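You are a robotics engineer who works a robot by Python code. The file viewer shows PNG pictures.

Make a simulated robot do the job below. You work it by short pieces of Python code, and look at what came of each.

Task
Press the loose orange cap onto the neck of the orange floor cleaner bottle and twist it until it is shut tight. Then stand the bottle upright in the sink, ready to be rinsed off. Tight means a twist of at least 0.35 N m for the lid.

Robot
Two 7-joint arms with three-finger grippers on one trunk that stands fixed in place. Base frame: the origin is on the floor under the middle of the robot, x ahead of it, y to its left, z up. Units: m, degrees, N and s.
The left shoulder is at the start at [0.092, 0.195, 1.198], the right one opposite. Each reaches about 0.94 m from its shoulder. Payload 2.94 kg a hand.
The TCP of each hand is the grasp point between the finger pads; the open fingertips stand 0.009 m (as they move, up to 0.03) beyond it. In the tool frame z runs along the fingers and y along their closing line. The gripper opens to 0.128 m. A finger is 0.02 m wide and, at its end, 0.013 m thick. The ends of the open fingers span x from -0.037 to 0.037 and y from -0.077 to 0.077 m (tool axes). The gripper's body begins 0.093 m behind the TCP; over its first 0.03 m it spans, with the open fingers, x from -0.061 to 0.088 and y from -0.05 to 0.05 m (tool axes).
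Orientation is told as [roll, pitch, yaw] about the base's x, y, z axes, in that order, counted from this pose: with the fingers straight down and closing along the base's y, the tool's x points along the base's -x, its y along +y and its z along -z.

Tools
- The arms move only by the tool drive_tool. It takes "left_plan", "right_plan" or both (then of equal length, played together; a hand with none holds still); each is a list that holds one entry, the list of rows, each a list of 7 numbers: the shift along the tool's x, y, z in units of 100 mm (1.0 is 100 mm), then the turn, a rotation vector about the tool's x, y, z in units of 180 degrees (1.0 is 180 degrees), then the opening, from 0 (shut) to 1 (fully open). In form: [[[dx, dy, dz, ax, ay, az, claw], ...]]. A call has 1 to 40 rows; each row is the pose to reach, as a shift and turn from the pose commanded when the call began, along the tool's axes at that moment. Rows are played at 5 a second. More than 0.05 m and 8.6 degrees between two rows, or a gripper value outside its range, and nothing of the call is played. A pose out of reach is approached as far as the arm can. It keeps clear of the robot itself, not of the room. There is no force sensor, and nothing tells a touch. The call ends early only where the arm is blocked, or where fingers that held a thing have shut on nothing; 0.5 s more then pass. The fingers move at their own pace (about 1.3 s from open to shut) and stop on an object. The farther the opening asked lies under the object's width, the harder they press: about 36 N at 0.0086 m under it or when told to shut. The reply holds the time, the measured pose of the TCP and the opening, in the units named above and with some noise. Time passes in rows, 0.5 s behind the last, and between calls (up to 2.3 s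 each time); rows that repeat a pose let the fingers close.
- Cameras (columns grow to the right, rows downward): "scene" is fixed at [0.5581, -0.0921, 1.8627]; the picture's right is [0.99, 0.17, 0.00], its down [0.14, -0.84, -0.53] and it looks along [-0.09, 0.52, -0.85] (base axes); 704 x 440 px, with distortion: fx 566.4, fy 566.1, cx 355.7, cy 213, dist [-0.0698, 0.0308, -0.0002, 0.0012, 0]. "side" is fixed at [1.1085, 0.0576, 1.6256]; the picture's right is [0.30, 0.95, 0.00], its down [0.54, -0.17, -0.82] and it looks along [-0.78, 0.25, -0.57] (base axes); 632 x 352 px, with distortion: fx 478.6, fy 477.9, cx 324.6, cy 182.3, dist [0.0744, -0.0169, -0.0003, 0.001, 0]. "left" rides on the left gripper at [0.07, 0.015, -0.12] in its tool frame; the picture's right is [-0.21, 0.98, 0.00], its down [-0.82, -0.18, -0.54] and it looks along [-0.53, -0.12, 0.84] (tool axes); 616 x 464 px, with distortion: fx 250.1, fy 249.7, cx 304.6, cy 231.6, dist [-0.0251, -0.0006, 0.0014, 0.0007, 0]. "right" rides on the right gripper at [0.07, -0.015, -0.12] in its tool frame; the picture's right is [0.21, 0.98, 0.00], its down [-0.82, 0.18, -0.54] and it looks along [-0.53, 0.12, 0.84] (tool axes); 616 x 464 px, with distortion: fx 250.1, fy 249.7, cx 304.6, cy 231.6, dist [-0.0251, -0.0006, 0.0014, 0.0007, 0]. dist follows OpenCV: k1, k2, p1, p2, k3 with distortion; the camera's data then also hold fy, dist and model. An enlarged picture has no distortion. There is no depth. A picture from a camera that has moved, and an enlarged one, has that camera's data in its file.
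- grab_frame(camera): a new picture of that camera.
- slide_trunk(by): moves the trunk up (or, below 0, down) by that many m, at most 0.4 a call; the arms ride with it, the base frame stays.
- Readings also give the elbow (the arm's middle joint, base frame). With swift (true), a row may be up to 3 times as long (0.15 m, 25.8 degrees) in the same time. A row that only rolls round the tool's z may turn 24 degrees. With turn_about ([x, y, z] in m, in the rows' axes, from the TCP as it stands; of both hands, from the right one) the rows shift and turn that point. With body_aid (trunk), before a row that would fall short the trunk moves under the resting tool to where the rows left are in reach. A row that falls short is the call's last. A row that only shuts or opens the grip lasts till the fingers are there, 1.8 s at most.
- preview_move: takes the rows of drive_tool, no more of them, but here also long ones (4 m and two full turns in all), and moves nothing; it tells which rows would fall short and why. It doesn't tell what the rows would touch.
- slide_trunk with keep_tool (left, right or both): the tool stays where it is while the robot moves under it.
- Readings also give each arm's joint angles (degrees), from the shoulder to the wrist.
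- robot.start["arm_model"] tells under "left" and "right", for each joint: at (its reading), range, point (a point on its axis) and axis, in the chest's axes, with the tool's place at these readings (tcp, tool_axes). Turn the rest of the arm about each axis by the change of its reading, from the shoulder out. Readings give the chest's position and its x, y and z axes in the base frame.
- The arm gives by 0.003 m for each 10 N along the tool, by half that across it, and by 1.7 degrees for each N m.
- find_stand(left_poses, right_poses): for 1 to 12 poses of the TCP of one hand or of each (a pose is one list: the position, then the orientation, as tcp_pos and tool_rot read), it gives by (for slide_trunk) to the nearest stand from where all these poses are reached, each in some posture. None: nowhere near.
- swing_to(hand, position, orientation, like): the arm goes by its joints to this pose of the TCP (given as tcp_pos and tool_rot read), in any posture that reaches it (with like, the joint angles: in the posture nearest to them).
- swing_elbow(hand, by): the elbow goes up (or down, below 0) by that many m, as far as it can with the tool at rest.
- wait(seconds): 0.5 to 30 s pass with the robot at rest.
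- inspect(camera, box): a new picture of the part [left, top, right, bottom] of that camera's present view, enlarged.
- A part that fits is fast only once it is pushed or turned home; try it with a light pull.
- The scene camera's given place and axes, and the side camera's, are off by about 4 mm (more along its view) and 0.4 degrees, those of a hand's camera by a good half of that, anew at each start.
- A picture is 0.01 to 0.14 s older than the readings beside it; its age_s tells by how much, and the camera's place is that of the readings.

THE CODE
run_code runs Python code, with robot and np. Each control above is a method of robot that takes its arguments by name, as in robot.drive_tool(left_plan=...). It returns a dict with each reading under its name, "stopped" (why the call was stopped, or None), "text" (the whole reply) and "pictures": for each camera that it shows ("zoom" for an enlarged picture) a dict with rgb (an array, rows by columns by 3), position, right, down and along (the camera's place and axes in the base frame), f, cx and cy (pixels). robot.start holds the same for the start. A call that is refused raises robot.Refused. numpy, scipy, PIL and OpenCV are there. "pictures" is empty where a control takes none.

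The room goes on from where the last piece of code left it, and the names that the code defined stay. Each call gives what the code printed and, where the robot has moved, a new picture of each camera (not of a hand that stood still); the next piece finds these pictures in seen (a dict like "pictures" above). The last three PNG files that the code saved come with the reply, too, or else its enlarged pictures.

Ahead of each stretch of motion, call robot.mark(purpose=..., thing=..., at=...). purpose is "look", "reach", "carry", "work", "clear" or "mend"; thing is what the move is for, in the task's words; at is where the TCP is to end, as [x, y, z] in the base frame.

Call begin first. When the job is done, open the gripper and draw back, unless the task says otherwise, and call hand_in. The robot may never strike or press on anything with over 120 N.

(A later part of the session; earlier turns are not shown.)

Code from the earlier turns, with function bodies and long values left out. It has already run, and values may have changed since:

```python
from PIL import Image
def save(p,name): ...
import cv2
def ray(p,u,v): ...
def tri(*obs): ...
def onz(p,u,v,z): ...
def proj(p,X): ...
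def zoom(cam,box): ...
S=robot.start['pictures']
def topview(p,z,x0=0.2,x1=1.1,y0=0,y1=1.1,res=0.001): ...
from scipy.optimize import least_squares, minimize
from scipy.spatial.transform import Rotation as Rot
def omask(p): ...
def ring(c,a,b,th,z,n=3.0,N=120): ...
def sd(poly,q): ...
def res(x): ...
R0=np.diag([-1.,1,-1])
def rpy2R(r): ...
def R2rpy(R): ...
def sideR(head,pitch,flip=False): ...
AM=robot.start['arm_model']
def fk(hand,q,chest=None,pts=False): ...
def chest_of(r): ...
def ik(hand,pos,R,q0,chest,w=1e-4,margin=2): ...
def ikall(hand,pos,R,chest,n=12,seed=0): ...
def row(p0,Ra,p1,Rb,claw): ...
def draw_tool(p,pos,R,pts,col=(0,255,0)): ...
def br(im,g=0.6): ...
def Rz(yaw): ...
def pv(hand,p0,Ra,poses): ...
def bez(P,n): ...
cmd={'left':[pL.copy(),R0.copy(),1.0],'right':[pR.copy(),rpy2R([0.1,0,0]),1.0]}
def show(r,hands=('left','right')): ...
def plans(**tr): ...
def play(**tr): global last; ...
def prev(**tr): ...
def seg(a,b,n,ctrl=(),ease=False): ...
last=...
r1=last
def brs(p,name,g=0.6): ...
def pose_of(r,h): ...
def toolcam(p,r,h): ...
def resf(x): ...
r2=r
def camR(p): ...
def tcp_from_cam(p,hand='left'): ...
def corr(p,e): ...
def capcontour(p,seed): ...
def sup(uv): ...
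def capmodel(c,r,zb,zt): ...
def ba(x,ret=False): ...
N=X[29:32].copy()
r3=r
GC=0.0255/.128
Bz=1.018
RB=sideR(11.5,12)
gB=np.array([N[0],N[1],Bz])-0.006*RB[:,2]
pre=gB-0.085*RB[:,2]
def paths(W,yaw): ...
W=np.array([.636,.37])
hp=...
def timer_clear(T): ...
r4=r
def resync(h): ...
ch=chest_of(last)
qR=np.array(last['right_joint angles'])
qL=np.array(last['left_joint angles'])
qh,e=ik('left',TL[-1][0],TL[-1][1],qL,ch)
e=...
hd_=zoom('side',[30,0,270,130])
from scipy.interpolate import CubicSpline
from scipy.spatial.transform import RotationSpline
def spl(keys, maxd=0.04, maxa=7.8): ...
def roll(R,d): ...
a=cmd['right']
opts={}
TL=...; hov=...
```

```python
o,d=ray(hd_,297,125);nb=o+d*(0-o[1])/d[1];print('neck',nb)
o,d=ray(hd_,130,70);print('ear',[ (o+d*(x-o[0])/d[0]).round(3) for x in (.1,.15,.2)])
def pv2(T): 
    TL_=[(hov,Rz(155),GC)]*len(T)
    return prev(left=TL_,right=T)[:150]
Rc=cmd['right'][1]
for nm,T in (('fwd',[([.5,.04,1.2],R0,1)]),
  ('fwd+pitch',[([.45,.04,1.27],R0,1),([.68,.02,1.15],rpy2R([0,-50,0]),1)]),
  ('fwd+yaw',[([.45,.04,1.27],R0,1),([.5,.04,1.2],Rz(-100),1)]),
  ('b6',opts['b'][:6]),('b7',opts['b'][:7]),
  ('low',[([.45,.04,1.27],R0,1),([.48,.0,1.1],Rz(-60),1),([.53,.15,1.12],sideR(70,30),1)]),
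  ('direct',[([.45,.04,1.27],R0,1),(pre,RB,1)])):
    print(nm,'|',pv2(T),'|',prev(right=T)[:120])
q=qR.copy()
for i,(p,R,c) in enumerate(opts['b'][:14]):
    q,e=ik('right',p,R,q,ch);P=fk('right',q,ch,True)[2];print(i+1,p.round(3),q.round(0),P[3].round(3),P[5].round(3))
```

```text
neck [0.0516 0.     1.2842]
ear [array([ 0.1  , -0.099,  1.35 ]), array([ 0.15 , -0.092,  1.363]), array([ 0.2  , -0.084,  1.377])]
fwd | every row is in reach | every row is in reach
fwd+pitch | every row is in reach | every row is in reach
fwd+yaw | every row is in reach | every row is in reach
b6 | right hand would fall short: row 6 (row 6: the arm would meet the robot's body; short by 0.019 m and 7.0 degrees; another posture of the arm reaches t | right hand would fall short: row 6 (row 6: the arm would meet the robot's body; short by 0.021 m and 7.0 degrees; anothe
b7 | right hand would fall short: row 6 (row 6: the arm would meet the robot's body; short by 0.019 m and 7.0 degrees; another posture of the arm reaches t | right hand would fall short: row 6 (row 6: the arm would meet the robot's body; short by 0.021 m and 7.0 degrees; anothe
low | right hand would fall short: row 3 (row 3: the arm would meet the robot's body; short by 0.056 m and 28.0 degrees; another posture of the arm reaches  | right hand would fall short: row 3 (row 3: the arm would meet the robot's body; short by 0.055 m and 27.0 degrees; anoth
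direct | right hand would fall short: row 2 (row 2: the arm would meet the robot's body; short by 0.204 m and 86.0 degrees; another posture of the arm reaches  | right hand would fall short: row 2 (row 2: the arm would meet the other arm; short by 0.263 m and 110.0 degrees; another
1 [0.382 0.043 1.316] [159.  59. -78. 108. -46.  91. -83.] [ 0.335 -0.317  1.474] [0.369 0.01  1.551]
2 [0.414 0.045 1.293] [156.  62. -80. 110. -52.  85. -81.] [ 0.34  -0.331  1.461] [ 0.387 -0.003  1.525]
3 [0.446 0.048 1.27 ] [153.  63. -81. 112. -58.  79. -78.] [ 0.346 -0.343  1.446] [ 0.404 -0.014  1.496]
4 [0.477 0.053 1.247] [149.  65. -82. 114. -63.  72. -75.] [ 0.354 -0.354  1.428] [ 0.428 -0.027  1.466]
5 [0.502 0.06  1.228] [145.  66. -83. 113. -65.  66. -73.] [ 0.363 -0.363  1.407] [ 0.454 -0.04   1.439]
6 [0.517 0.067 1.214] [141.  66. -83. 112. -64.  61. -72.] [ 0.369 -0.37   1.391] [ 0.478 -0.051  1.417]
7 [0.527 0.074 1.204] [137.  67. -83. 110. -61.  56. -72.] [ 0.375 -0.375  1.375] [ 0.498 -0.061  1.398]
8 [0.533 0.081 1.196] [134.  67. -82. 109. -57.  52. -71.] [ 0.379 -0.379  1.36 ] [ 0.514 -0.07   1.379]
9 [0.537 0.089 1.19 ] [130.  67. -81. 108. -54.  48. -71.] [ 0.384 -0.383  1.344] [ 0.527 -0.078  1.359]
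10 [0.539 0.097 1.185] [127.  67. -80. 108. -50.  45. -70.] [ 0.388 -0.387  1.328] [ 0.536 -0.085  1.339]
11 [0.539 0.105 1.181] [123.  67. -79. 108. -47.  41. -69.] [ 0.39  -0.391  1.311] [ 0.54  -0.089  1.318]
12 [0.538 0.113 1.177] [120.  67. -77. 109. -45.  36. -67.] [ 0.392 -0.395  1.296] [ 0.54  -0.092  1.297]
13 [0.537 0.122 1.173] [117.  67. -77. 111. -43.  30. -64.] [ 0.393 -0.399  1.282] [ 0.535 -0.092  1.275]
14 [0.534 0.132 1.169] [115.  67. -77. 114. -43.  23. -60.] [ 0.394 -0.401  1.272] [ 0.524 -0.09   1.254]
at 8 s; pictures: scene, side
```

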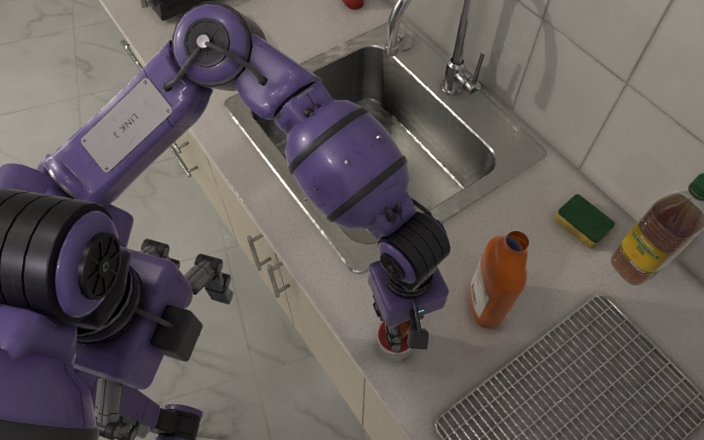

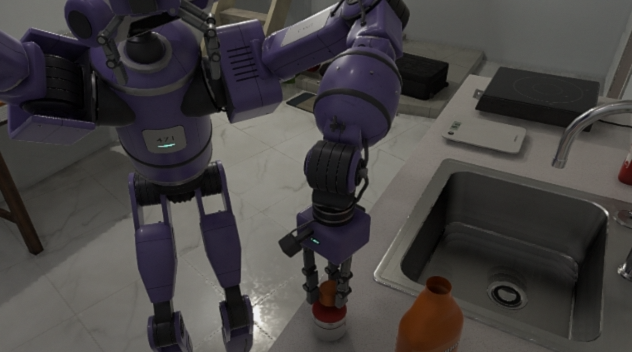

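```python
def trial(flip,pt,hd,Wc=W,ret=False):
    RBx=sideR(11.5,pt,flip);g_=np.array([N[0],N[1],Bz])-0.006*RBx[:,2];pre_=g_-0.085*RBx[:,2]
    a=cmd['right']
    if flip: keys=[a,(np.array([.47,.10,1.24]),rpy2R([3,-15,0]),1),(pre_-0.06*RBx[:,2]+[0.01,-.07,.03],sideR(20,pt+15,True),1),(pre_,RBx,1)]
    else: keys=[a,(np.array([.47,.10,1.24]),roll(rpy2R([3,-15,0]),40),1),(pre_-0.06*RBx[:,2]+[0.01,-.07,.04],roll(sideR(20,pt+15,True),150),1),(pre_,RBx,1)]
    T=spl(keys,maxd=0.035,maxa=7.5)
    if ret: return T,g_,RBx
    Rw=sideR(hd,pt,flip);gw=np.array([*Wc,Bz])-0.006*Rw[:,2]
    T2=T+[(g_,RBx,1),(gw,Rw,.7),(gw-0.06*Rw[:,2],Rw,1),(gw-0.15*Rw[:,2]+[0.03,-.07,0.03],Rw,1)]
    return len(T),timer_clear(T2).min(),prev(left=(TL+[TL[-1]]*40)[:len(T2)],right=T2)[:150]
hp=np.vstack([hp,[[.088,y,z] for y in(-.035,.005) for z in(-.105,-.14)]])
for flip in (True,False):
    for pt in (12,20,26):
        for hd in (18,26):
            print(flip,pt,hd,*trial(flip,pt,hd))
```

```text
True 12 18 15 0.004 right hand would fall short: row 11, 12, 13, 14, 15, 16, 17, 18, 19 (row 11: the arm would meet the robot's body; short by 0.01 m and 2.0 degrees; ano
True 12 26 15 0.004 right hand would fall short: row 11, 12, 13, 14, 15, 16, 17, 18, 19 (row 11: the arm would meet the robot's body; short by 0.01 m and 2.0 degrees; ano
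True 20 18 15 0.012 right hand would fall short: row 12, 13, 14, 15, 16, 17, 18, 19 (row 12: the arm would meet the robot's body; short by 0.027 m and 4.0 degrees; anothe
True 20 26 15 0.012 right hand would fall short: row 12, 13, 14, 15, 16, 17, 18, 19 (row 12: the arm would meet the robot's body; short by 0.027 m and 4.0 degrees; anothe
True 26 18 15 0.021 right hand would fall short: row 12, 13, 14, 15, 16, 17, 18, 19 (row 12: the arm would meet the robot's body; short by 0.018 m and 3.0 degrees; anothe
True 26 26 15 0.021 right hand would fall short: row 12, 13, 14, 15, 16, 17, 18, 19 (row 12: the arm would meet the robot's body; short by 0.018 m and 3.0 degrees; anothe
False 12 18 24 0.013 right hand would fall short: row 18, 19, 20, 21, 22, 23, 24, 25, 26, 27, 28 (row 18: the arm would meet the robot's body; short by 0.016 m and 7.0 deg
False 12 26 24 0.007 right hand would fall short: row 18, 19, 20, 21, 22, 23, 24, 25, 26, 27, 28 (row 18: the arm would meet the robot's body; short by 0.016 m and 7.0 deg
False 20 18 24 0.028 right hand would fall short: row 18, 19, 20, 21, 22, 23, 24, 25, 26, 27, 28 (row 18: the arm would meet the robot's body; short by 0.005 m and 2.0 deg
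False 20 26 24 0.021 right hand would fall short: row 18, 19, 20, 21, 22, 23, 24, 25, 26, 27, 28 (row 18: the arm would meet the robot's body; short by 0.005 m and 2.0 deg
False 26 18 24 0.034 right hand would fall short: row 19, 20, 21, 22, 23, 24, 25, 26, 27, 28 (row 19: the arm would meet the robot's body; short by 0.015 m and 6.0 degrees
False 26 26 24 0.033 right hand would fall short: row 19, 20, 21, 22, 23, 24, 25, 26, 27, 28 (row 19: the arm would meet the robot's body; short by 0.015 m and 6.0 degrees
at 8 s; pictures: scene, side
```

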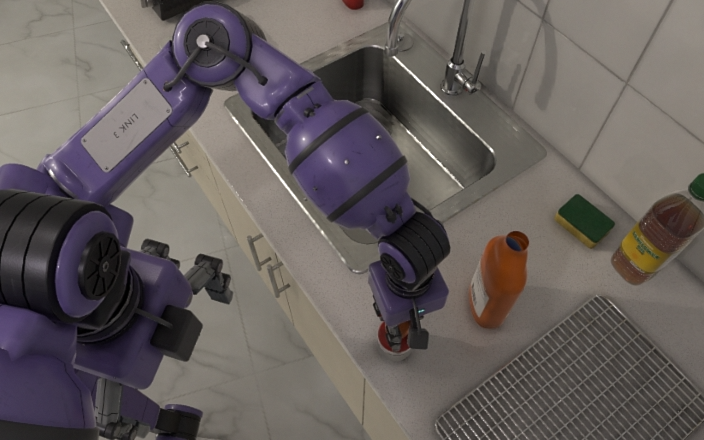

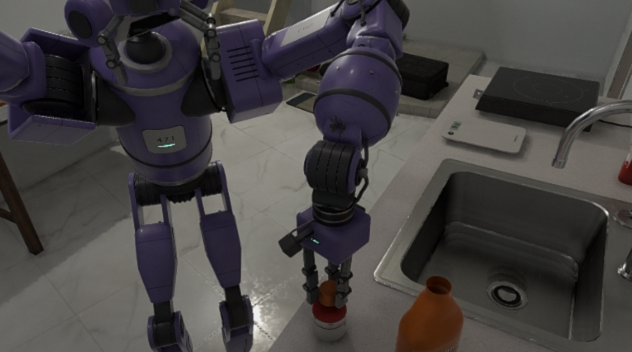

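```python
def segd(Q,a,b):
    a=np.array(a,float);b=np.array(b,float);t=np.clip((Q-a)@(b-a)/max((b-a)@(b-a),1e-9),0,1);return np.linalg.norm(Q-a-t[:,None]*(b-a),axis=1)
ph,Rh,PH=fk('left',qh,ch,True)
OBS=[(PH[1],PH[3],.065),(PH[3],PH[5],.085),(PH[5],ph+[0,0,.13],.085),(ph+[0,0,.1],ph+[0,0,.02],.06),([.1,-.03,1.37],[.1,.03,1.37],.11),([.03,0,1.15],[0,0,.9],.15),([*N[:2],.9],[*N[:2],1.1],.05),([.566,.241,.9],[.566,.241,.95],.035)]
def clear(p,R):
    Q=p+hp@R.T;return min(min((segd(Q,a,b)-r_).min() for a,b,r_ in OBS),Q[:,2].min()-.93)
def evalq(q0,qq,det=False):
    S_=[fk('right',q0+(qq-q0)*s,ch) for s in np.linspace(0,1,9)]
    S_+=[(p,R) for p,R,_ in seg((*S_[-1],1),(pre,RB,1),4)]
    P=np.array([s[0] for s in S_]);Wp=np.array([s[0]-.238*s[1][:,2] for s in S_]);cl=np.array([clear(*s) for s in S_[:-1]])
    L=np.linalg.norm(np.diff(P,axis=0),axis=1).sum();Lw=np.linalg.norm(np.diff(Wp,axis=0),axis=1).sum()
    rot=sum(np.linalg.norm(cv2.Rodrigues(a[1].T@b[1])[0]) for a,b in zip(S_[:-1],S_[1:]))
    if det: return P,cl,L,rot
    return L+0.3*Lw+0.1*rot+200*(np.maximum(0,.06-cl[:9])**2).sum()+200*(np.maximum(0,.035-cl[9:])**2).sum()
q1_,e=ik('right',np.array([.46,.0,1.22]),Rz(-25),qR,ch);print(q1_.round(0))
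for q0 in (qR,q1_):
    o=minimize(lambda q:evalq(q0,q),[100,40,-70,105,-20,-40,-90],bounds=[(80,110),(0,45),(-100,-30),(60,125),(-90,60),(-90,-35),(-140,-30)],method='Powell',options={'maxfev':900,'xtol':1,'ftol':1e-3})
    P,cl,L,rot=evalq(q0,o.x,True);print(o.x.round(0),L,np.degrees(rot));print(P.round(3));print(cl.round(3));print(fk('right',o.x,ch)[1].round(2))
```

```text
[146.  59. -82. 107. -56.  94. -75.]
[101.  33. -85. 110. -47. -35. -81.] 0.5812929414598157 186.98228903589472
[[0.349 0.043 1.34 ]
 [0.367 0.112 1.293]
 [0.381 0.175 1.254]
 [0.395 0.23  1.223]
 [0.41  0.275 1.197]
 [0.428 0.307 1.175]
 [0.45  0.325 1.153]
 [0.474 0.328 1.128]
 [0.496 0.316 1.098]
 [0.53  0.318 1.083]
 [0.564 0.32  1.067]
 [0.598 0.323 1.052]
 [0.632 0.325 1.037]]
[0.064 0.082 0.081 0.059 0.058 0.07  0.055 0.056 0.054 0.055 0.04  0.027]
[[-0.4   0.86  0.32]
 [-0.01 -0.36  0.93]
 [ 0.92  0.37  0.15]]
[ 94.  16. -72. 103. -27. -36. -87.] 0.6882215577877953 198.4066568469114
[[ 0.46  -0.     1.22 ]
 [ 0.442  0.089  1.177]
 [ 0.418  0.172  1.153]
 [ 0.397  0.245  1.145]
 [ 0.387  0.307  1.15 ]
 [ 0.392  0.354  1.157]
 [ 0.412  0.386  1.158]
 [ 0.442  0.402  1.145]
 [ 0.473  0.403  1.113]
 [ 0.513  0.383  1.094]
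 [ 0.552  0.364  1.075]
 [ 0.592  0.344  1.056]
 [ 0.632  0.325  1.037]]
[0.156 0.163 0.141 0.11  0.092 0.089 0.086 0.06  0.057 0.064 0.048 0.036]
[[ 0.    0.92  0.38]
 [-0.14 -0.38  0.91]
 [ 0.99 -0.06  0.13]]
at 8 s; pictures: none, as the robot has not moved
```

```python
goals=[]
for mid,hd,pt in (([.52,.27,1.10],60,5),([.52,.28,1.10],65,0),([.51,.25,1.10],60,10),([.50,.29,1.09],65,0),([.53,.27,1.09],50,5)):
    qq,e=ik('right',np.array(mid),sideR(hd,pt),np.array([98,33,-78,110,-30,-35,-95.]),ch)
    P,cl,L,rot=evalq(qR,qq,True);print(mid,hd,pt,qq.round(0),round(L,3),round(np.degrees(rot)),cl.round(3),fk('right',qq,ch,True)[2][3]);goals.append((mid,hd,pt,qq))
```

```text
[0.52, 0.27, 1.1] 60 5 [101.  38. -77. 120.  -8. -44. -93.] 0.639 195 [0.064 0.067 0.051 0.03  0.01  0.022 0.062 0.056 0.075 0.063 0.051 0.036] [ 0.4503 -0.2687  1.1388]
[0.52, 0.28, 1.1] 65 0 [ 98.  38. -77. 116. -19. -35. -86.] 0.606 194 [0.064 0.072 0.065 0.043 0.029 0.042 0.063 0.052 0.076 0.061 0.049 0.032] [ 0.4454 -0.2715  1.1207]
[0.51, 0.25, 1.1] 60 10 [103.  42. -77. 124.   1. -45. -97.] 0.661 197 [0.064 0.063 0.047 0.032 0.01  0.018 0.067 0.071 0.076 0.062 0.054 0.04 ] [ 0.4499 -0.285   1.1594]
[0.5, 0.29, 1.09] 65 0 [ 97.  36. -78. 118. -20. -38. -87.] 0.617 194 [0.064 0.072 0.062 0.042 0.03  0.045 0.074 0.06  0.066 0.052 0.041 0.032] [ 0.445  -0.2594  1.1097]
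[0.53, 0.27, 1.09] 50 5 [ 95.  32. -74. 120.  -9. -57. -98.] 0.678 197 [ 0.064  0.067  0.037  0.01  -0.011  0.006  0.046  0.054  0.066  0.057  0.046  0.034] [ 0.4438 -0.2421  1.0961]
at 8 s; pictures: none, as the robot has not moved
```

```python
def play(**tr):
    global last
    r=robot.drive_tool(**plans(**tr));last=r
    for h,T in tr.items(): cmd[h]=[np.array(T[-1][0],float),T[-1][1].copy(),T[-1][2]]
    if r['stopped']:
        print(r['text'])
        for h in tr: resync(h)
    return r
t=prev(left=TL);print(t);assert t.startswith('every')
robot.mark(purpose='carry',thing='orange cap to the floor cleaner bottle',at=TL[-1][0].tolist())
r=play(left=TL);show(r,['left']);assert not r['stopped']
qq=np.array([100,33,-83,110,-43,-35,-85.]);print(evalq(qR,qq,True)[1].round(3))
pm,Rm=fk('right',qq,ch)
robot.mark(purpose='reach',thing='orange floor cleaner bottle',at=gB.tolist())
try:
    r=robot.swing_to(hand='right',position=pm.tolist(),orientation=R2rpy(Rm).tolist(),like=qq.tolist());last=r;cmd['right']=[pm,rpy2R(R2rpy(Rm)),1.0];print(r['text'])
except robot.Refused as ex: print(ex)
```

```text
every row is in reach
t 11.0 stopped None
  left [0.6375, 0.3718, 1.2151] [0.0, 0.1, 155.1] 0.0288 [-23.5, 146.9, 47.4, 55.4, 130.7, -94.6, 161.7] | cmd [0.6381, 0.3745, 1.215] [0.0, 0.0, 155.0]
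[0.064 0.081 0.078 0.052 0.048 0.062 0.048 0.047 0.061 0.056 0.041 0.028]
it found no way there; nothing moved
at 11 s; pictures: scene, left, side
```

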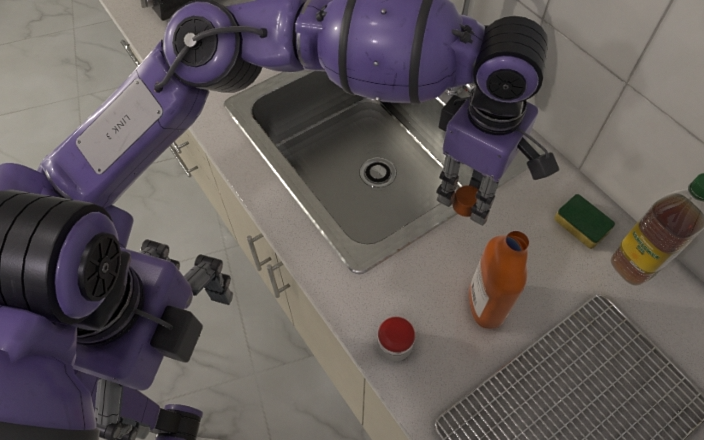

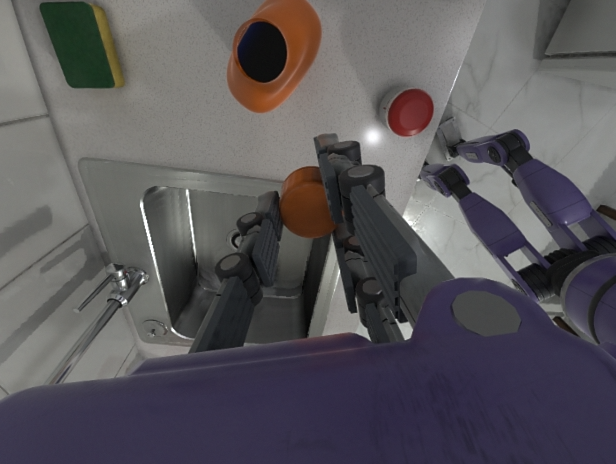

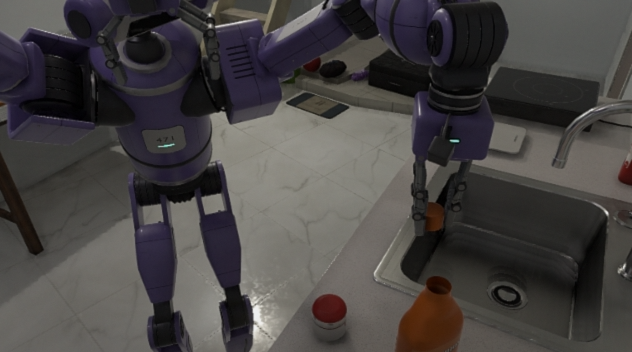

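```python
S3=dict(seen);r5=last
n1=zoom('left',[215,0,335,120])
TJ=[(*fk('right',qR+(qq-qR)*s,ch),1.0) for s in np.linspace(0,1,18)[1:]]
TP=seg(TJ[-1],(pre,RB,1),9)
print(prev(right=TJ))
print(prev(right=TJ+TP))
print(prev(right=TJ+TP+[(pre,roll(RB,100),1)]))
for p_ in ([.40,.10,1.15],[.45,.10,1.17],[.45,.0,1.17],[.5,.1,1.2],[.38,.06,1.2]):
    for k in (6,9):
        T=[(np.array(p_),TJ[1][1],1)]+TJ[k:]+TP+[(pre,roll(RB,100),1)]
        print(p_,k,len(T),prev(right=T)[:190])
```

```text
right hand would fall short: row 6, 7, 8, 9, 10, 11, 12, 13, 14, 15, 16, 17 (row 6: the arm would meet the robot's body; short by 0.03 m and 7.0 degrees; another posture of the arm reaches the last pose; with body_aid the robot looks for a place from which the rows are in reach)
right hand would fall short: row 6, 7, 8, 9, 10, 11, 12, 13, 14, 15, 16, 17, 18, 19, 20, 21, 22, 23, 24, 25, 26 (row 6: the arm would meet the robot's body; short by 0.03 m and 7.0 degrees; another posture of the arm reaches the last pose; with body_aid the robot looks for a place from which the rows are in reach)
right hand would fall short: row 6, 7, 8, 9, 10, 11, 12, 13, 14, 15, 16, 17, 18, 19, 20, 21, 22, 23, 24, 25, 26, 27 (row 6: the arm would meet the robot's body; short by 0.03 m and 7.0 degrees; another posture of the arm reaches the last pose; with body_aid the robot looks for a place from which the rows are in reach)
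[0.4, 0.1, 1.15] 6 22 right hand would fall short: row 2, 3, 4, 5, 6, 7, 8, 9, 10, 11, 12, 13, 14, 15, 16, 17, 18, 19, 20, 21, 22 (row 2: the arm would meet the robot's body; short by 0.032 m and 7.0 degrees; ano
[0.4, 0.1, 1.15] 9 19 right hand would fall short: row 2, 3, 4, 5, 6, 7, 8, 9, 10, 11, 12, 13, 14, 15, 16, 17, 18, 19 (row 2: the arm would meet the robot's body; short by 0.138 m and 37.0 degrees; another postur
[0.45, 0.1, 1.17] 6 22 right hand would fall short: row 2, 4, 5, 6, 7, 8, 9, 10, 11, 12, 13, 14, 15, 16, 17, 18, 19, 20, 21, 22 (row 2: the arm would meet the robot's body; short by 0.009 m and 2.0 degrees; anothe
[0.45, 0.1, 1.17] 9 19 right hand would fall short: row 2, 3, 4, 5, 6, 7, 8, 9, 10, 11, 12, 13, 14, 15, 16, 17, 18, 19 (row 2: the arm would meet the robot's body; short by 0.127 m and 35.0 degrees; another postur
[0.45, 0.0, 1.17] 6 22 right hand would fall short: row 3, 4, 5, 6, 7, 8, 9, 10, 11, 12, 13, 14, 15, 16, 17, 18, 19, 20, 21, 22 (row 3: the arm would meet the robot's body; short by 0.022 m and 6.0 degrees; anothe
[0.45, 0.0, 1.17] 9 19 right hand would fall short: row 2, 3, 4, 5, 6, 7, 8, 9, 10, 11, 12, 13, 14, 15, 16, 17, 18, 19 (row 2: the arm would meet the robot's body; short by 0.152 m and 28.0 degrees; another postur
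[0.5, 0.1, 1.2] 6 22 right hand would fall short: row 2, 4, 5, 6, 7, 8, 9, 10, 11, 12, 13, 14, 15, 16, 17, 18, 19, 20, 21, 22 (row 2: the arm would meet the robot's body; short by 0.01 m and 2.0 degrees; another
[0.5, 0.1, 1.2] 9 19 right hand would fall short: row 2, 3, 4, 5, 6, 7, 8, 9, 10, 11, 12, 13, 14, 15, 16, 17, 18, 19 (row 2: the arm would meet the robot's body; short by 0.103 m and 27.0 degrees; another postur
[0.38, 0.06, 1.2] 6 22 right hand would fall short: row 2, 3, 4, 5, 6, 7, 8, 9, 10, 11, 12, 13, 14, 15, 16, 17, 18, 19, 20, 21, 22 (row 2: the arm would meet the robot's body; short by 0.048 m and 9.0 degrees; ano
[0.38, 0.06, 1.2] 9 19 right hand would fall short: row 2, 3, 4, 5, 6, 7, 8, 9, 10, 11, 12, 13, 14, 15, 16, 17, 18, 19 (row 2: the arm would meet the robot's body; short by 0.151 m and 35.0 degrees; another postur
at 11 s; pictures: scene, side, 221_zoom.png
```

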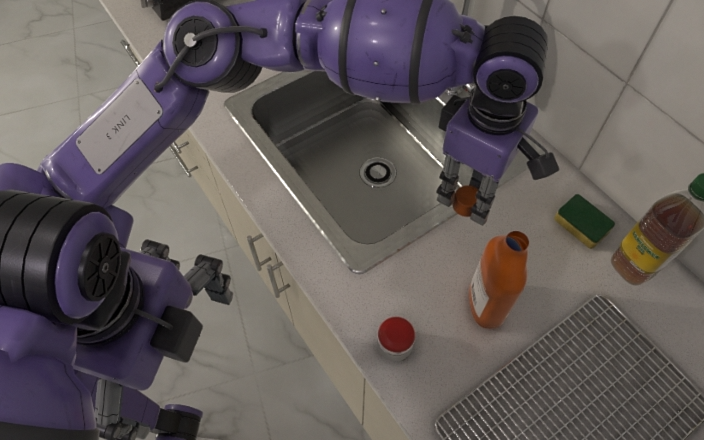

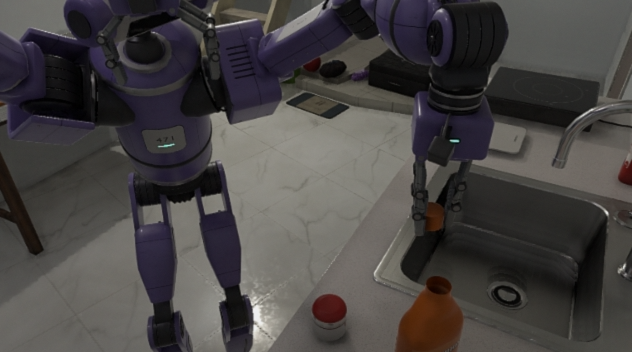

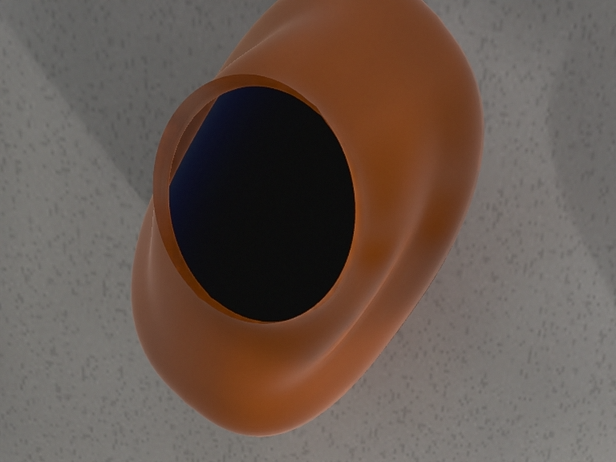

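```python
T=seg(cmd['right'],(np.array([.44,.12,1.20]),TJ[1][1],1.0),6)
t=prev(right=T);print(t);assert t.startswith('every')
robot.mark(purpose='reach',thing='orange floor cleaner bottle',at=gB.tolist())
r=play(right=T);print(r['text']);assert not r['stopped']
qR=np.array(r['right_joint angles']);P,cl,L,rot=evalq(qR,qq,True);print(P.round(3),cl.round(3))
if cl[:9].min()>0.035:
  try:
    r=robot.swing_to(hand='right',position=pm.tolist(),orientation=R2rpy(Rm).tolist(),like=qq.tolist());last=r;cmd['right']=[pm,rpy2R(R2rpy(Rm)),1.0];print(r['text'])
  except robot.Refused as ex: print(ex)
```

```text
every row is in reach
clock: 12.7
left_tcp_pos: [0.6369, 0.373, 1.2134]
left_tool_rot: [0.1, 0.1, 155.1]
left_opening: 0.0288
left_joint angles: [-23.5, 146.9, 47.4, 55.2, 130.7, -94.7, 161.5]
left_elbow: [0.3033, 0.3834, 1.4069]
right_tcp_pos: [0.4395, 0.1212, 1.2007]
right_tool_rot: [15.3, 9.0, -6.2]
right_opening: 0.1279
right_joint angles: [161.5, 49.5, -105.7, 103.0, -34.8, 64.2, -103.5]
right_elbow: [0.3507, -0.2594, 1.4824]
right joints allow a turn about the tool's z of: [280.0, 0.0]
trunk travel left (down, up): [-0.416, 0.131]
chest position: [0.0535, 0.0005, 1.2086]
chest axes: [[0.8861, -0.0001, -0.4634], [0.0, 1.0, -0.0002], [0.4634, 0.0001, 0.8861]]
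[[0.439 0.121 1.201]
 [0.444 0.171 1.166]
 [0.445 0.217 1.139]
 [0.445 0.259 1.121]
 [0.447 0.292 1.111]
 [0.453 0.316 1.108]
 [0.466 0.329 1.108]
 [0.485 0.328 1.107]
 [0.508 0.314 1.102]
 [0.539 0.317 1.086]
 [0.57  0.32  1.069]
 [0.601 0.322 1.053]
 [0.632 0.325 1.037]] [0.146 0.132 0.109 0.093 0.084 0.078 0.069 0.058 0.061 0.056 0.041 0.028]
it found no way there; nothing moved
at 13 s; pictures: scene, right, side
```

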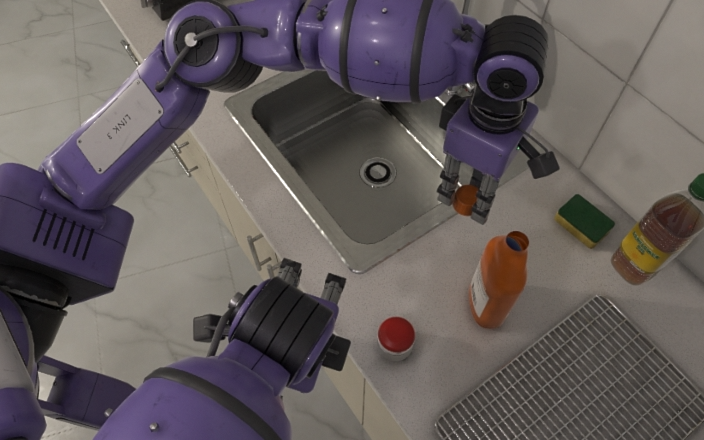

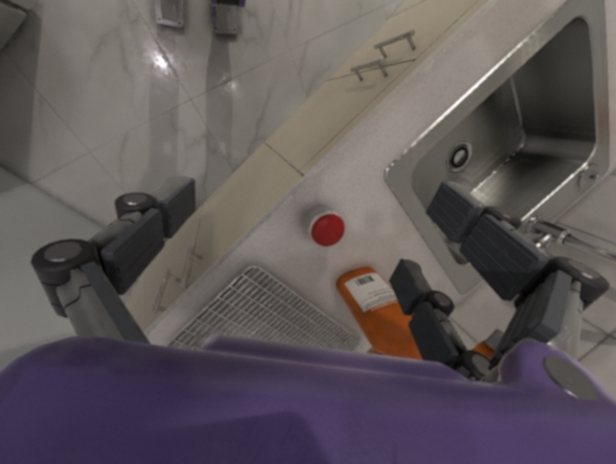

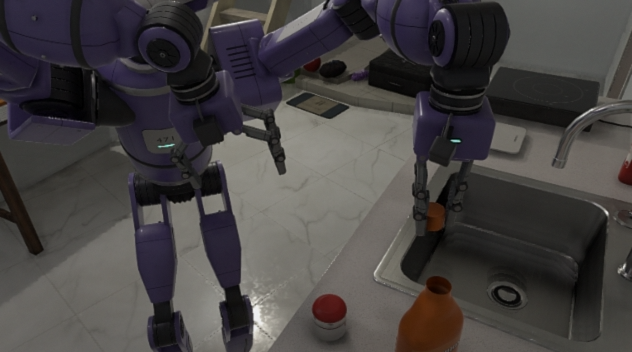

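```python
r=robot.swing_elbow(hand='right',by=-0.2);last=r;print(r['text'])
qR=np.array(r['right_joint angles']);P,cl,L,rot=evalq(qR,qq,True);print(P.round(3),cl.round(3))
TJ=[(*fk('right',qR+(qq-qR)*s,ch),1.0) for s in np.linspace(0,1,18)[1:]]
TP=seg(TJ[-1],(pre,RB,1),9)
print(prev(right=TJ+TP))
print(prev(right=TJ+TP+[(pre,roll(RB,100),1)]))
TD=seg(cmd['right'],(pre,RB,1),22,ctrl=(pre-0.12*RB[:,2]+[0,-.02,.04],))
print(prev(right=TD),timer_clear(TD));print(prev(right=TD+[(pre,roll(RB,100),1)]))
```

```text
clock: 13.3
left_tcp_pos: [0.6365, 0.3725, 1.2135]
left_tool_rot: [0.1, 0.1, 155.1]
left_opening: 0.0288
left_joint angles: [-23.5, 146.9, 47.4, 55.3, 130.7, -94.6, 161.5]
left_elbow: [0.3033, 0.3834, 1.4069]
right_tcp_pos: [0.4396, 0.1193, 1.2013]
right_tool_rot: [15.3, 8.8, -6.1]
right_opening: 0.1279
right_joint angles: [161.5, 49.6, -105.7, 103.1, -34.9, 64.0, -103.3]
right_elbow: [0.3507, -0.2594, 1.4824]
right hand out of reach, approached as far as the arm can: row 1
trunk travel left (down, up): [-0.416, 0.131]
chest position: [0.0527, -0.0004, 1.208]
chest axes: [[0.8863, 0.0, -0.463], [0.0, 1.0, 0.0001], [0.463, -0.0001, 0.8863]]
[[0.439 0.121 1.201]
 [0.444 0.171 1.166]
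 [0.445 0.217 1.139]
 [0.445 0.258 1.121]
 [0.447 0.292 1.112]
 [0.454 0.316 1.108]
 [0.466 0.328 1.108]
 [0.485 0.328 1.107]
 [0.508 0.314 1.102]
 [0.539 0.317 1.086]
 [0.57  0.32  1.069]
 [0.601 0.322 1.053]
 [0.632 0.325 1.037]] [0.146 0.132 0.109 0.093 0.084 0.077 0.069 0.058 0.061 0.056 0.041 0.028]
right hand would fall short: row 4, 6, 7, 8, 9, 10, 11, 12, 13, 14, 15, 16, 17, 18, 19, 20, 21, 22, 23, 24, 25, 26 (row 4: the arm would meet the robot's body; short by 0.021 m and 5.0 degrees; another posture of the arm reaches the last pose; with body_aid the robot looks for a place from which the rows are in reach)
right hand would fall short: row 4, 6, 7, 8, 9, 10, 11, 12, 13, 14, 15, 16, 17, 18, 19, 20, 21, 22, 23, 24, 25, 26, 27 (row 4: the arm would meet the robot's body; short by 0.021 m and 5.0 degrees; another posture of the arm reaches the last pose; with body_aid the robot looks for a place from which the rows are in reach)
right hand would fall short: row 14, 15, 16, 17, 18, 19, 20, 21, 22 (row 14: the arm would meet the robot's body; short by 0.009 m and 4.0 degrees; another posture of the arm reaches the last pose; with body_aid the robot looks for a place from which the rows are in reach) [0.229 0.22  0.207 0.189 0.171 0.153 0.136 0.12  0.105 0.092 0.08  0.071 0.064 0.06  0.06  0.064 0.07  0.06  0.05  0.043 0.032 0.023]
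right hand would fall short: row 14, 15, 16, 17, 18, 19, 20, 21, 22, 23 (row 14: the arm would meet the robot's body; short by 0.009 m and 4.0 degrees; another posture of the arm reaches the last pose; with body_aid the robot looks for a place from which the rows are in reach)
at 13 s; pictures: scene, side
```

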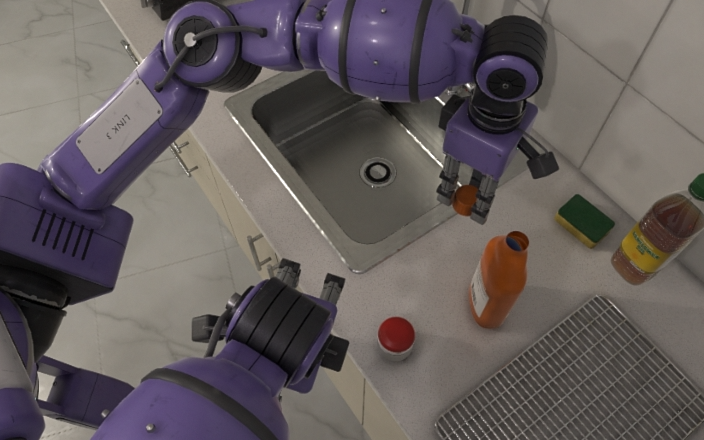

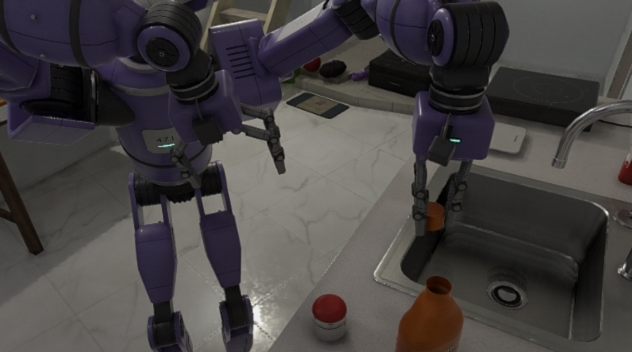

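```python
def ikw(hand,pos,R,q0,chest,wt=(5,3,1,1,1,1,1)):
    wt=np.array(wt)
    def f(q):
        p,Rt=fk(hand,q,chest);return np.r_[p-pos,0.3*cv2.Rodrigues(Rt@R.T)[0].ravel(),1e-4*wt*np.radians(q-q0)]
    s=least_squares(f,q0,x_scale=50);return s.x
for p_ in ([.46,.19,1.17],[.48,.20,1.16],[.48,.22,1.17],[.5,.22,1.16]):
  for Rr in (cmd['right'][1],):
    q=ikw('right',np.array(p_),Rr,qR,ch,(30,3,1,1,1,1,1));P,cl,L,rot=evalq(q,qq,True)
    T=seg(cmd['right'],(np.array(p_),Rr,1),3)
    print(p_,q.round(0),cl[:9].round(3),prev(right=T),'|',prev(right=T+[(np.array(p_),roll(Rr,-40),1)])[:100])
```

```text
[0.46, 0.19, 1.17] [ 161.   37. -110.   93.  -30.   59. -107.] [0.106 0.089 0.081 0.08  0.068 0.066 0.075 0.059 0.061] every row is in reach | every row is in reach
[0.48, 0.2, 1.16] [ 161.   34. -114.   89.  -26.   59. -112.] [0.087 0.073 0.071 0.066 0.052 0.053 0.064 0.059 0.061] every row is in reach | every row is in reach
[0.48, 0.22, 1.17] [ 161.   31. -113.   85.  -26.   61. -111.] [0.072 0.059 0.06  0.067 0.055 0.054 0.065 0.058 0.061] every row is in reach | every row is in reach
[0.5, 0.22, 1.16] [ 161.   29. -116.   81.  -22.   61. -116.] [0.059 0.05  0.058 0.054 0.039 0.04  0.053 0.059 0.061] every row is in reach | every row is in reach
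at 13 s; pictures: scene, side
```

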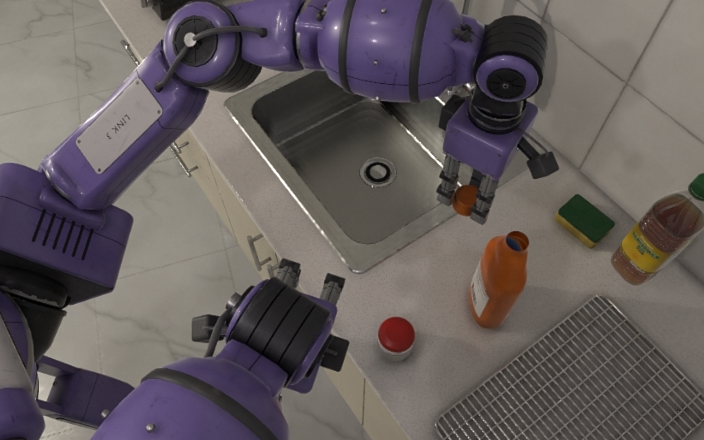

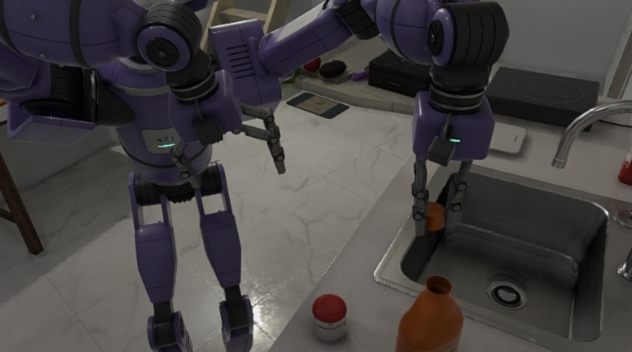

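```python
T=seg(cmd['right'],(np.array([.465,.195,1.165]),cmd['right'][1],1),3)
r=play(right=T);print(r['text']);assert not r['stopped']
qR=np.array(r['right_joint angles'])
for qg in ([100,33,-83,110,-43,-35,-85.],[101,27,-83,104,-43,-35,-85.],[106,24,-88,102,-40,-40,-85.]):
    qg=np.array(qg);P,cl,L,rot=evalq(qR,qg,True);print(qg,P[8],cl.round(3))
    if cl[:9].min()<0.035: continue
    pm,Rm=fk('right',qg,ch)
    try:
        r=robot.swing_to(hand='right',position=pm.tolist(),orientation=R2rpy(Rm).tolist(),like=qg.tolist());last=r;cmd['right']=[pm,rpy2R(R2rpy(Rm)),1.0];print(r['text']);break
    except robot.Refused as ex: print(ex)
```

```text
clock: 13.9
left_tcp_pos: [0.6367, 0.3726, 1.2135]
left_tool_rot: [0.1, 0.1, 155.1]
left_opening: 0.0288
left_joint angles: [-23.5, 146.9, 47.4, 55.3, 130.7, -94.6, 161.5]
left_elbow: [0.3033, 0.3834, 1.4069]
right_tcp_pos: [0.4398, 0.1194, 1.2011]
right_tool_rot: [15.1, 8.8, -6.0]
right_opening: 0.1279
right_joint angles: [161.5, 49.6, -105.7, 103.1, -34.9, 64.0, -103.3]
right_elbow: [0.3507, -0.2594, 1.4824]
right joints allow a turn about the tool's z of: [280.0, 0.0]
trunk travel left (down, up): [-0.416, 0.131]
chest position: [0.0529, -0.0003, 1.208]
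chest axes: [[0.8863, 0.0, -0.4632], [0.0, 1.0, 0.0], [0.4632, 0.0, 0.8863]]
stopped in row 1 (right hand): the arm was blocked (arm near the robot's body); the commanded pose is now the measured one
clock: 13.9
left_tcp_pos: [0.6367, 0.3726, 1.2135]
left_tool_rot: [0.1, 0.1, 155.1]
left_opening: 0.0288
left_joint angles: [-23.5, 146.9, 47.4, 55.3, 130.7, -94.6, 161.5]
left_elbow: [0.3033, 0.3834, 1.4069]
right_tcp_pos: [0.4398, 0.1194, 1.2011]
right_tool_rot: [15.1, 8.8, -6.0]
right_opening: 0.1279
right_joint angles: [161.5, 49.6, -105.7, 103.1, -34.9, 64.0, -103.3]
right_elbow: [0.3507, -0.2594, 1.4824]
right joints allow a turn about the tool's z of: [280.0, 0.0]
trunk travel left (down, up): [-0.416, 0.131]
chest position: [0.0529, -0.0003, 1.208]
chest axes: [[0.8863, 0.0, -0.4632], [0.0, 1.0, 0.0], [0.4632, 0.0, 0.8863]]
stopped in row 1 (right hand): the arm was blocked (arm near the robot's body); the commanded pose is now the measured one
Traceback (most recent call last):
  File "code41", line 3, in <module>
    r=play(right=T);print(r['text']);assert not r['stopped']
                                            ^^^^^^^^^^^^^^^^
AssertionError
at 14 s; pictures: scene, side
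```

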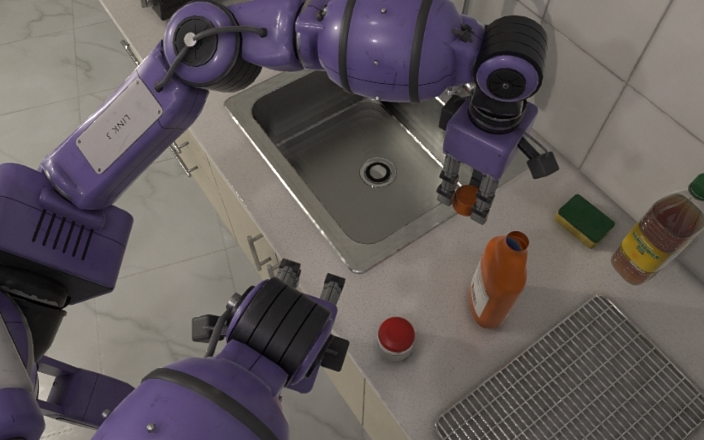

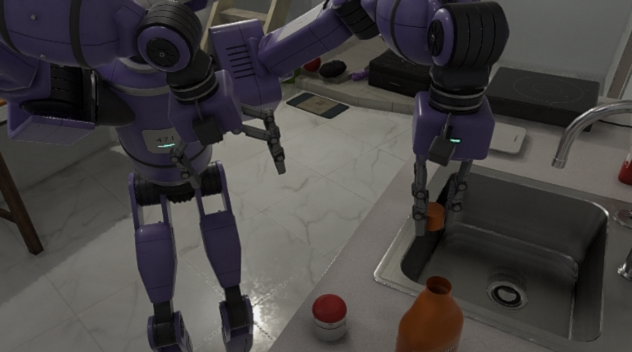

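```python
def jac(hand,q,chest):
    p0,Ra=fk(hand,q,chest);J=np.zeros((6,7))
    for i in range(7):
        d=np.array(q,float);d[i]+=0.01;p,R=fk(hand,d,chest);J[:,i]=np.r_[p-p0,Rot.from_matrix(R@Ra.T).as_rotvec()]/np.radians(.01)
    return J
def nullv(hand,q): return np.linalg.svd(jac(hand,q,ch))[2][-1]
def nulldrift(hand,qa,qb):
    qa,qb=np.array(qa),np.array(qb);n=nullv(hand,(qa+qb)/2);n*=np.sign(n[0]);print(hand,'n',n.round(2),'dq',(qb-qa).round(1),'n.dq',round(n@(qb-qa),1))
nulldrift('left',robot.start['left_joint angles'],r1['left_joint angles'])
nulldrift('left',r2['left_joint angles'],r3['left_joint angles'])
nulldrift('left',r3['left_joint angles'],r4['left_joint angles'])
nulldrift('left',r4['left_joint angles'],r5['left_joint angles'])
nulldrift('right',robot.start['right_joint angles'],r4['right_joint angles'])
nulldrift('right',r4['right_joint angles'],last['right_joint angles'])
qR=np.array(last['right_joint angles']);print(nullv('right',qR))
Ji=np.linalg.pinv(jac('right',qR,ch))
for nm,v in (('x',[.03,0,0,0,0,0]),('y',[0,.03,0,0,0,0]),('z',[0,0,.03,0,0,0]),('rx',[0,0,0,.1,0,0]),('ry',[0,0,0,0,.1,0]),('rz',[0,0,0,0,0,.1]),('tried',[.008,.025,-.012,0,0,0])): print(nm,np.degrees(Ji@v).round(1))
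```

```text
left n [ 0.22 -0.55  0.34  0.01 -0.39 -0.45  0.41] dq [-9.1  0.1 -7.9  7.8 -1.7 19.7 36.2] n.dq 1.9
left n [ 0.43  0.24 -0.67  0.02  0.41  0.31 -0.22] dq [-4.  -0.1  0.2  2.2 -3.3  4.8  2. ] n.dq -2.2
left n [ 0.44  0.24 -0.67  0.02  0.41  0.31 -0.21] dq [ 1.7 -0.4  0.  -0.3  0.8 -1.9 -0.4] n.dq 0.5
left n [ 0.39  0.21 -0.71  0.02  0.44  0.26 -0.19] dq [  3.4   2.8   2.5 -41.8   8.5 -30.2   5.5] n.dq -5.9
right n [ 0.47  0.2  -0.67  0.01  0.23 -0.33 -0.37] dq [ 14.6   8.9 -25.6   3.2   6.1 -18.6  -8.7] n.dq 36.5
right n [ 0.49 -0.01 -0.65 -0.    0.36 -0.27 -0.36] dq [ -0.2  -7.4 -29.1  -1.6   5.2 -32.6 -19.2] n.dq 36.8
[-0.4371  0.1109  0.5946  0.0077 -0.4691  0.2502  0.4004]
x [-2.2 -1.1 -0.3 -5.2 -0.3  2.3 -3.3]
y [-0.2 -4.5  0.8 -3.3  0.7 -0.6  1.1]
z [ 1.6  0.4  1.3 -2.8  1.9  3.9 -0.5]
rx [-1.6  3.6  0.9  3.2 -0.1 -5.  -1.2]
ry [-2.9 -0.6  1.2 -3.6  4.1  3.9 -2.3]
rz [-1.7 -0.4  1.7 -1.4  0.1  2.4 -5.6]
tried [-1.4 -4.2  0.1 -3.1 -0.2 -1.4  0.2]
at 14 s; pictures: none, as the robot has not moved
```

```python
brs(zoom('side',[0,0,200,150]),'a.png',0.5);brs(zoom('scene',[0,150,200,440]),'b.png',0.5)
Image.fromarray(cv2.resize(br(S['side']['rgb'][0:160,0:290],.5),None,fx=4,fy=4,interpolation=cv2.INTER_CUBIC)).save('c.png')
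p_,Rr,_=cmd['right']
for d in (-5,-10,-20,-40,-60,-68,-75,-90): print(d,prev(right=[(p_,roll(Rr,d),1)])[:150])
for dz in (.02,.05,.1,.15,.2,.25,.3): print('down',dz,prev(right=[(p_-[0,0,dz],Rr,1)])[:150])
for dx in (.05,.1,.15,.2,.25): print('fwd',dx,prev(right=[(p_+[dx,0,0],Rr,1)])[:150])
for dy in (.05,.1,.15,.2): print('left',dy,prev(right=[(p_+[0,dy,-dy],Rr,1)])[:150])
```

```text
-5 every row is in reach
-10 every row is in reach
-20 every row is in reach
-40 every row is in reach
-60 every row is in reach
-68 every row is in reach
-75 right hand would fall short: row 1 (row 1: the arm would meet the robot's body; short by 0.0 m and 5.0 degrees; another posture of the arm reaches the
-90 right hand would fall short: row 1 (row 1: the arm would meet the robot's body; short by 0.0 m and 20.0 degrees; another posture of the arm reaches th
down 0.02 every row is in reach
down 0.05 every row is in reach
down 0.1 every row is in reach
down 0.15 every row is in reach
down 0.2 every row is in reach
down 0.25 right hand would fall short: row 1 (row 1: the arm would meet the robot's body; short by 0.052 m and 0.0 degrees; another posture of the arm reaches t
down 0.3 right hand would fall short: row 1 (row 1: the arm would meet the robot's body; short by 0.106 m and 0.0 degrees; another posture of the arm reaches t
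fwd 0.05 every row is in reach
fwd 0.1 every row is in reach
fwd 0.15 right hand would fall short: row 1 (row 1: the arm would meet the robot's body; short by 0.012 m and 0.0 degrees; another posture of the arm reaches t
fwd 0.2 right hand would fall short: row 1 (row 1: the arm would meet the robot's body; short by 0.061 m and 0.0 degrees; another posture of the arm reaches t
fwd 0.25 right hand would fall short: row 1 (row 1: the arm would meet the robot's body; short by 0.112 m and 0.0 degrees; the last pose is in reach with the t
left 0.05 every row is in reach
left 0.1 every row is in reach
left 0.15 right hand would fall short: row 1 (row 1: the arm would meet the robot's body; short by 0.041 m and 0.0 degrees; another posture of the arm reaches t
left 0.2 right hand would fall short: row 1 (row 1: the arm would meet the robot's body; short by 0.11 m and 0.0 degrees; another posture of the arm reaches th
at 14 s; pictures: scene, side, a.png, b.png, c.png
```

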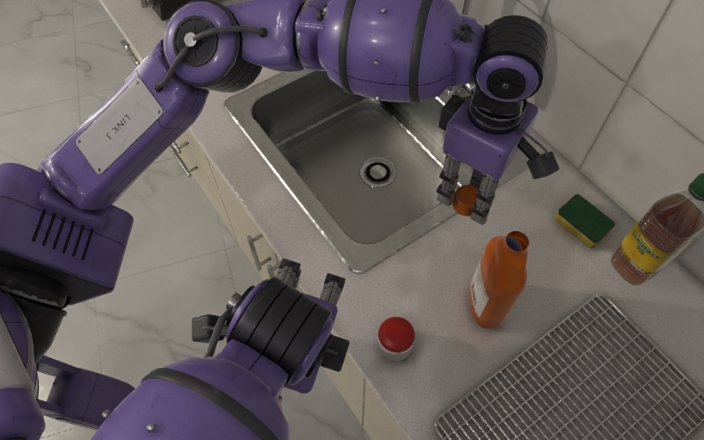

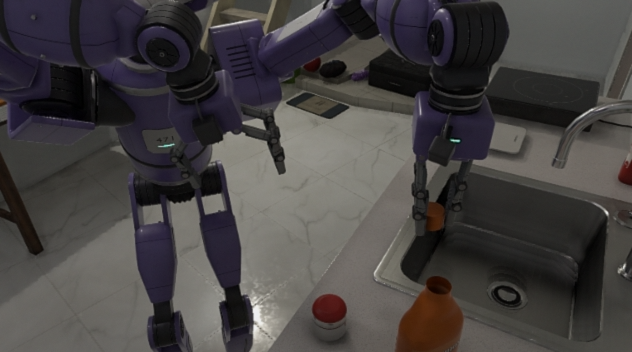

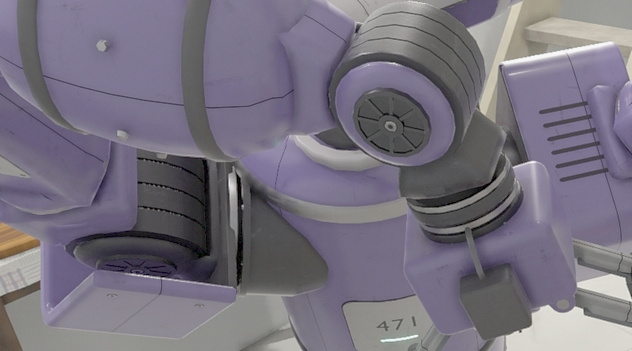

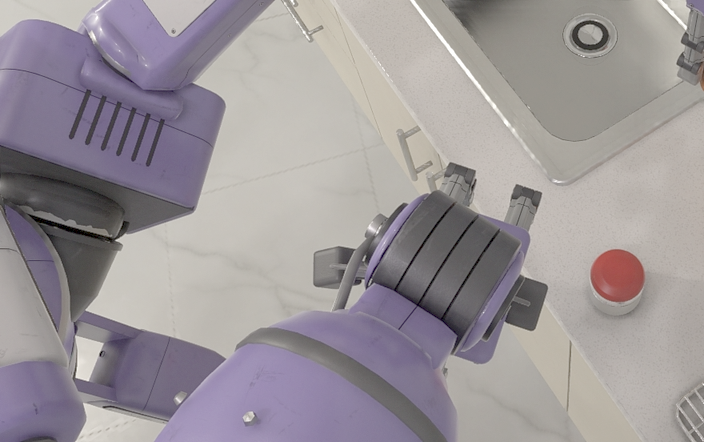

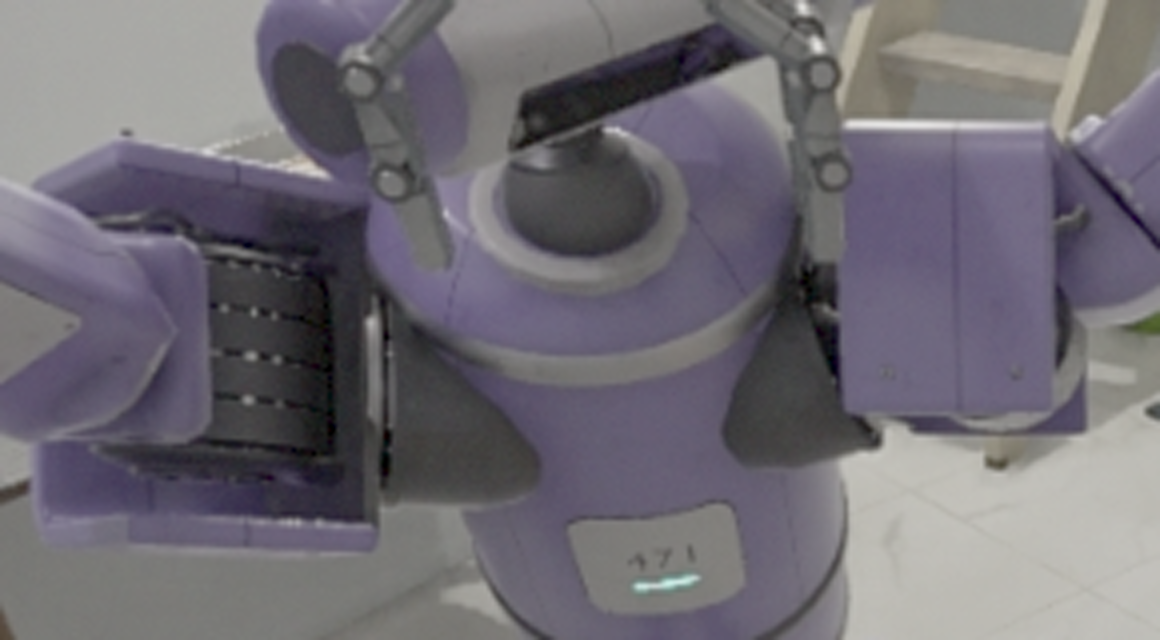

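```python
LIM={'right':np.array(AM['right']['range'],float),'left':np.array(AM['left']['range'],float)}
LIM['right'][0,0]=161.5;LIM['left'][0,1]=55
def ikl(hand,pos,R,q0,chest,margin=1,wr=0.3):
    lo=LIM[hand][:,0]+margin;hi=LIM[hand][:,1]-margin;q0=np.clip(q0,lo+1e-3,hi-1e-3)
    def f(q):
        p,Rt=fk(hand,q,chest);return np.r_[p-pos,wr*cv2.Rodrigues(Rt@R.T)[0].ravel(),1e-4*np.radians(q-q0)]
    s=least_squares(f,q0,bounds=(lo,hi),x_scale=50,max_nfev=60);return s.x,np.linalg.norm(s.fun[:6])
for d,obs in (([0,0,-.25],.052),([0,0,-.3],.106),([.15,0,0],.012),([.2,0,0],.061),([0,.1,-.1],0),([0,.15,-.15],.041),([0,.2,-.2],.11)):
    q,e=ikl('right',p_+d,Rr,qR,ch,0,10);print(d,obs,round(e,3),q.round(0),fk('right',q,ch,True)[2][3])
# how far across may the upper arm go?
for q2 in (30,20,10,0,-10):
    q=qR.copy();q[0]=163;q[1]=q2;q[2]=-140;q[3]=85
    Pw=fk('right',q,ch,True)[2];print(q2,Pw[3],Pw[5],prev(right=[(Pw[5]+0.238*Rr[:,2],Rr,1)])[:120])
```

```text
[0, 0, -0.25] 0.052 0.001 [ 162.   24. -141.  112.   -0.   22. -142.] [ 0.3704 -0.106   1.4584]
[0, 0, -0.3] 0.106 0.014 [ 162.   14. -147.  111.   30.   19. -169.] [ 0.3631 -0.0525  1.4414]
[0.15, 0, 0] 0.012 0.0 [ 162.   35. -127.   71.  -16.   72. -133.] [ 0.369  -0.1689  1.4729]
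[0.2, 0, 0] 0.061 0.003 [ 162.   24. -145.   56.    3.   78. -146.] [ 0.3715 -0.1095  1.4582]
[0, 0.1, -0.1] 0 0.0 [ 162.   29. -116.   97.  -27.   48. -107.] [ 0.3651 -0.1325  1.4721]
[0, 0.15, -0.15] 0.041 0.0 [ 162.   18. -122.   90.  -18.   42. -113.] [ 0.3585 -0.0621  1.4528]
[0, 0.2, -0.2] 0.11 0.0 [ 162.    5. -129.   80.   -3.   40. -122.] [0.3401 0.0091 1.4205]
30 [ 0.3658 -0.1442  1.4735] [0.5942 0.0498 1.3184] right hand would fall short: row 1 (row 1: the arm would meet the robot's body; short by 0.04 m and 0.0 degrees; another
20 [ 0.3607 -0.0823  1.4604] [0.5627 0.1165 1.2774] right hand would fall short: row 1 (row 1: the arm would meet the robot's body; short by 0.07 m and 0.0 degrees; another
10 [ 0.348  -0.0235  1.4398] [0.5231 0.1733 1.2291] right hand would fall short: row 1 (row 1: the arm would meet the robot's body; short by 0.071 m and 0.0 degrees; anothe
0 [0.3281 0.0302 1.4124] [0.4766 0.2185 1.175 ] right hand would fall short: row 1 (row 1: the arm would meet the robot's body; short by 0.116 m and 0.0 degrees; anothe
-10 [0.3017 0.0774 1.379 ] [0.4245 0.2507 1.1169] right hand would fall short: row 1 (row 1: the arm would meet the robot's body; short by 0.172 m and 0.0 degrees; anothe
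at 14 s; pictures: scene, side
```

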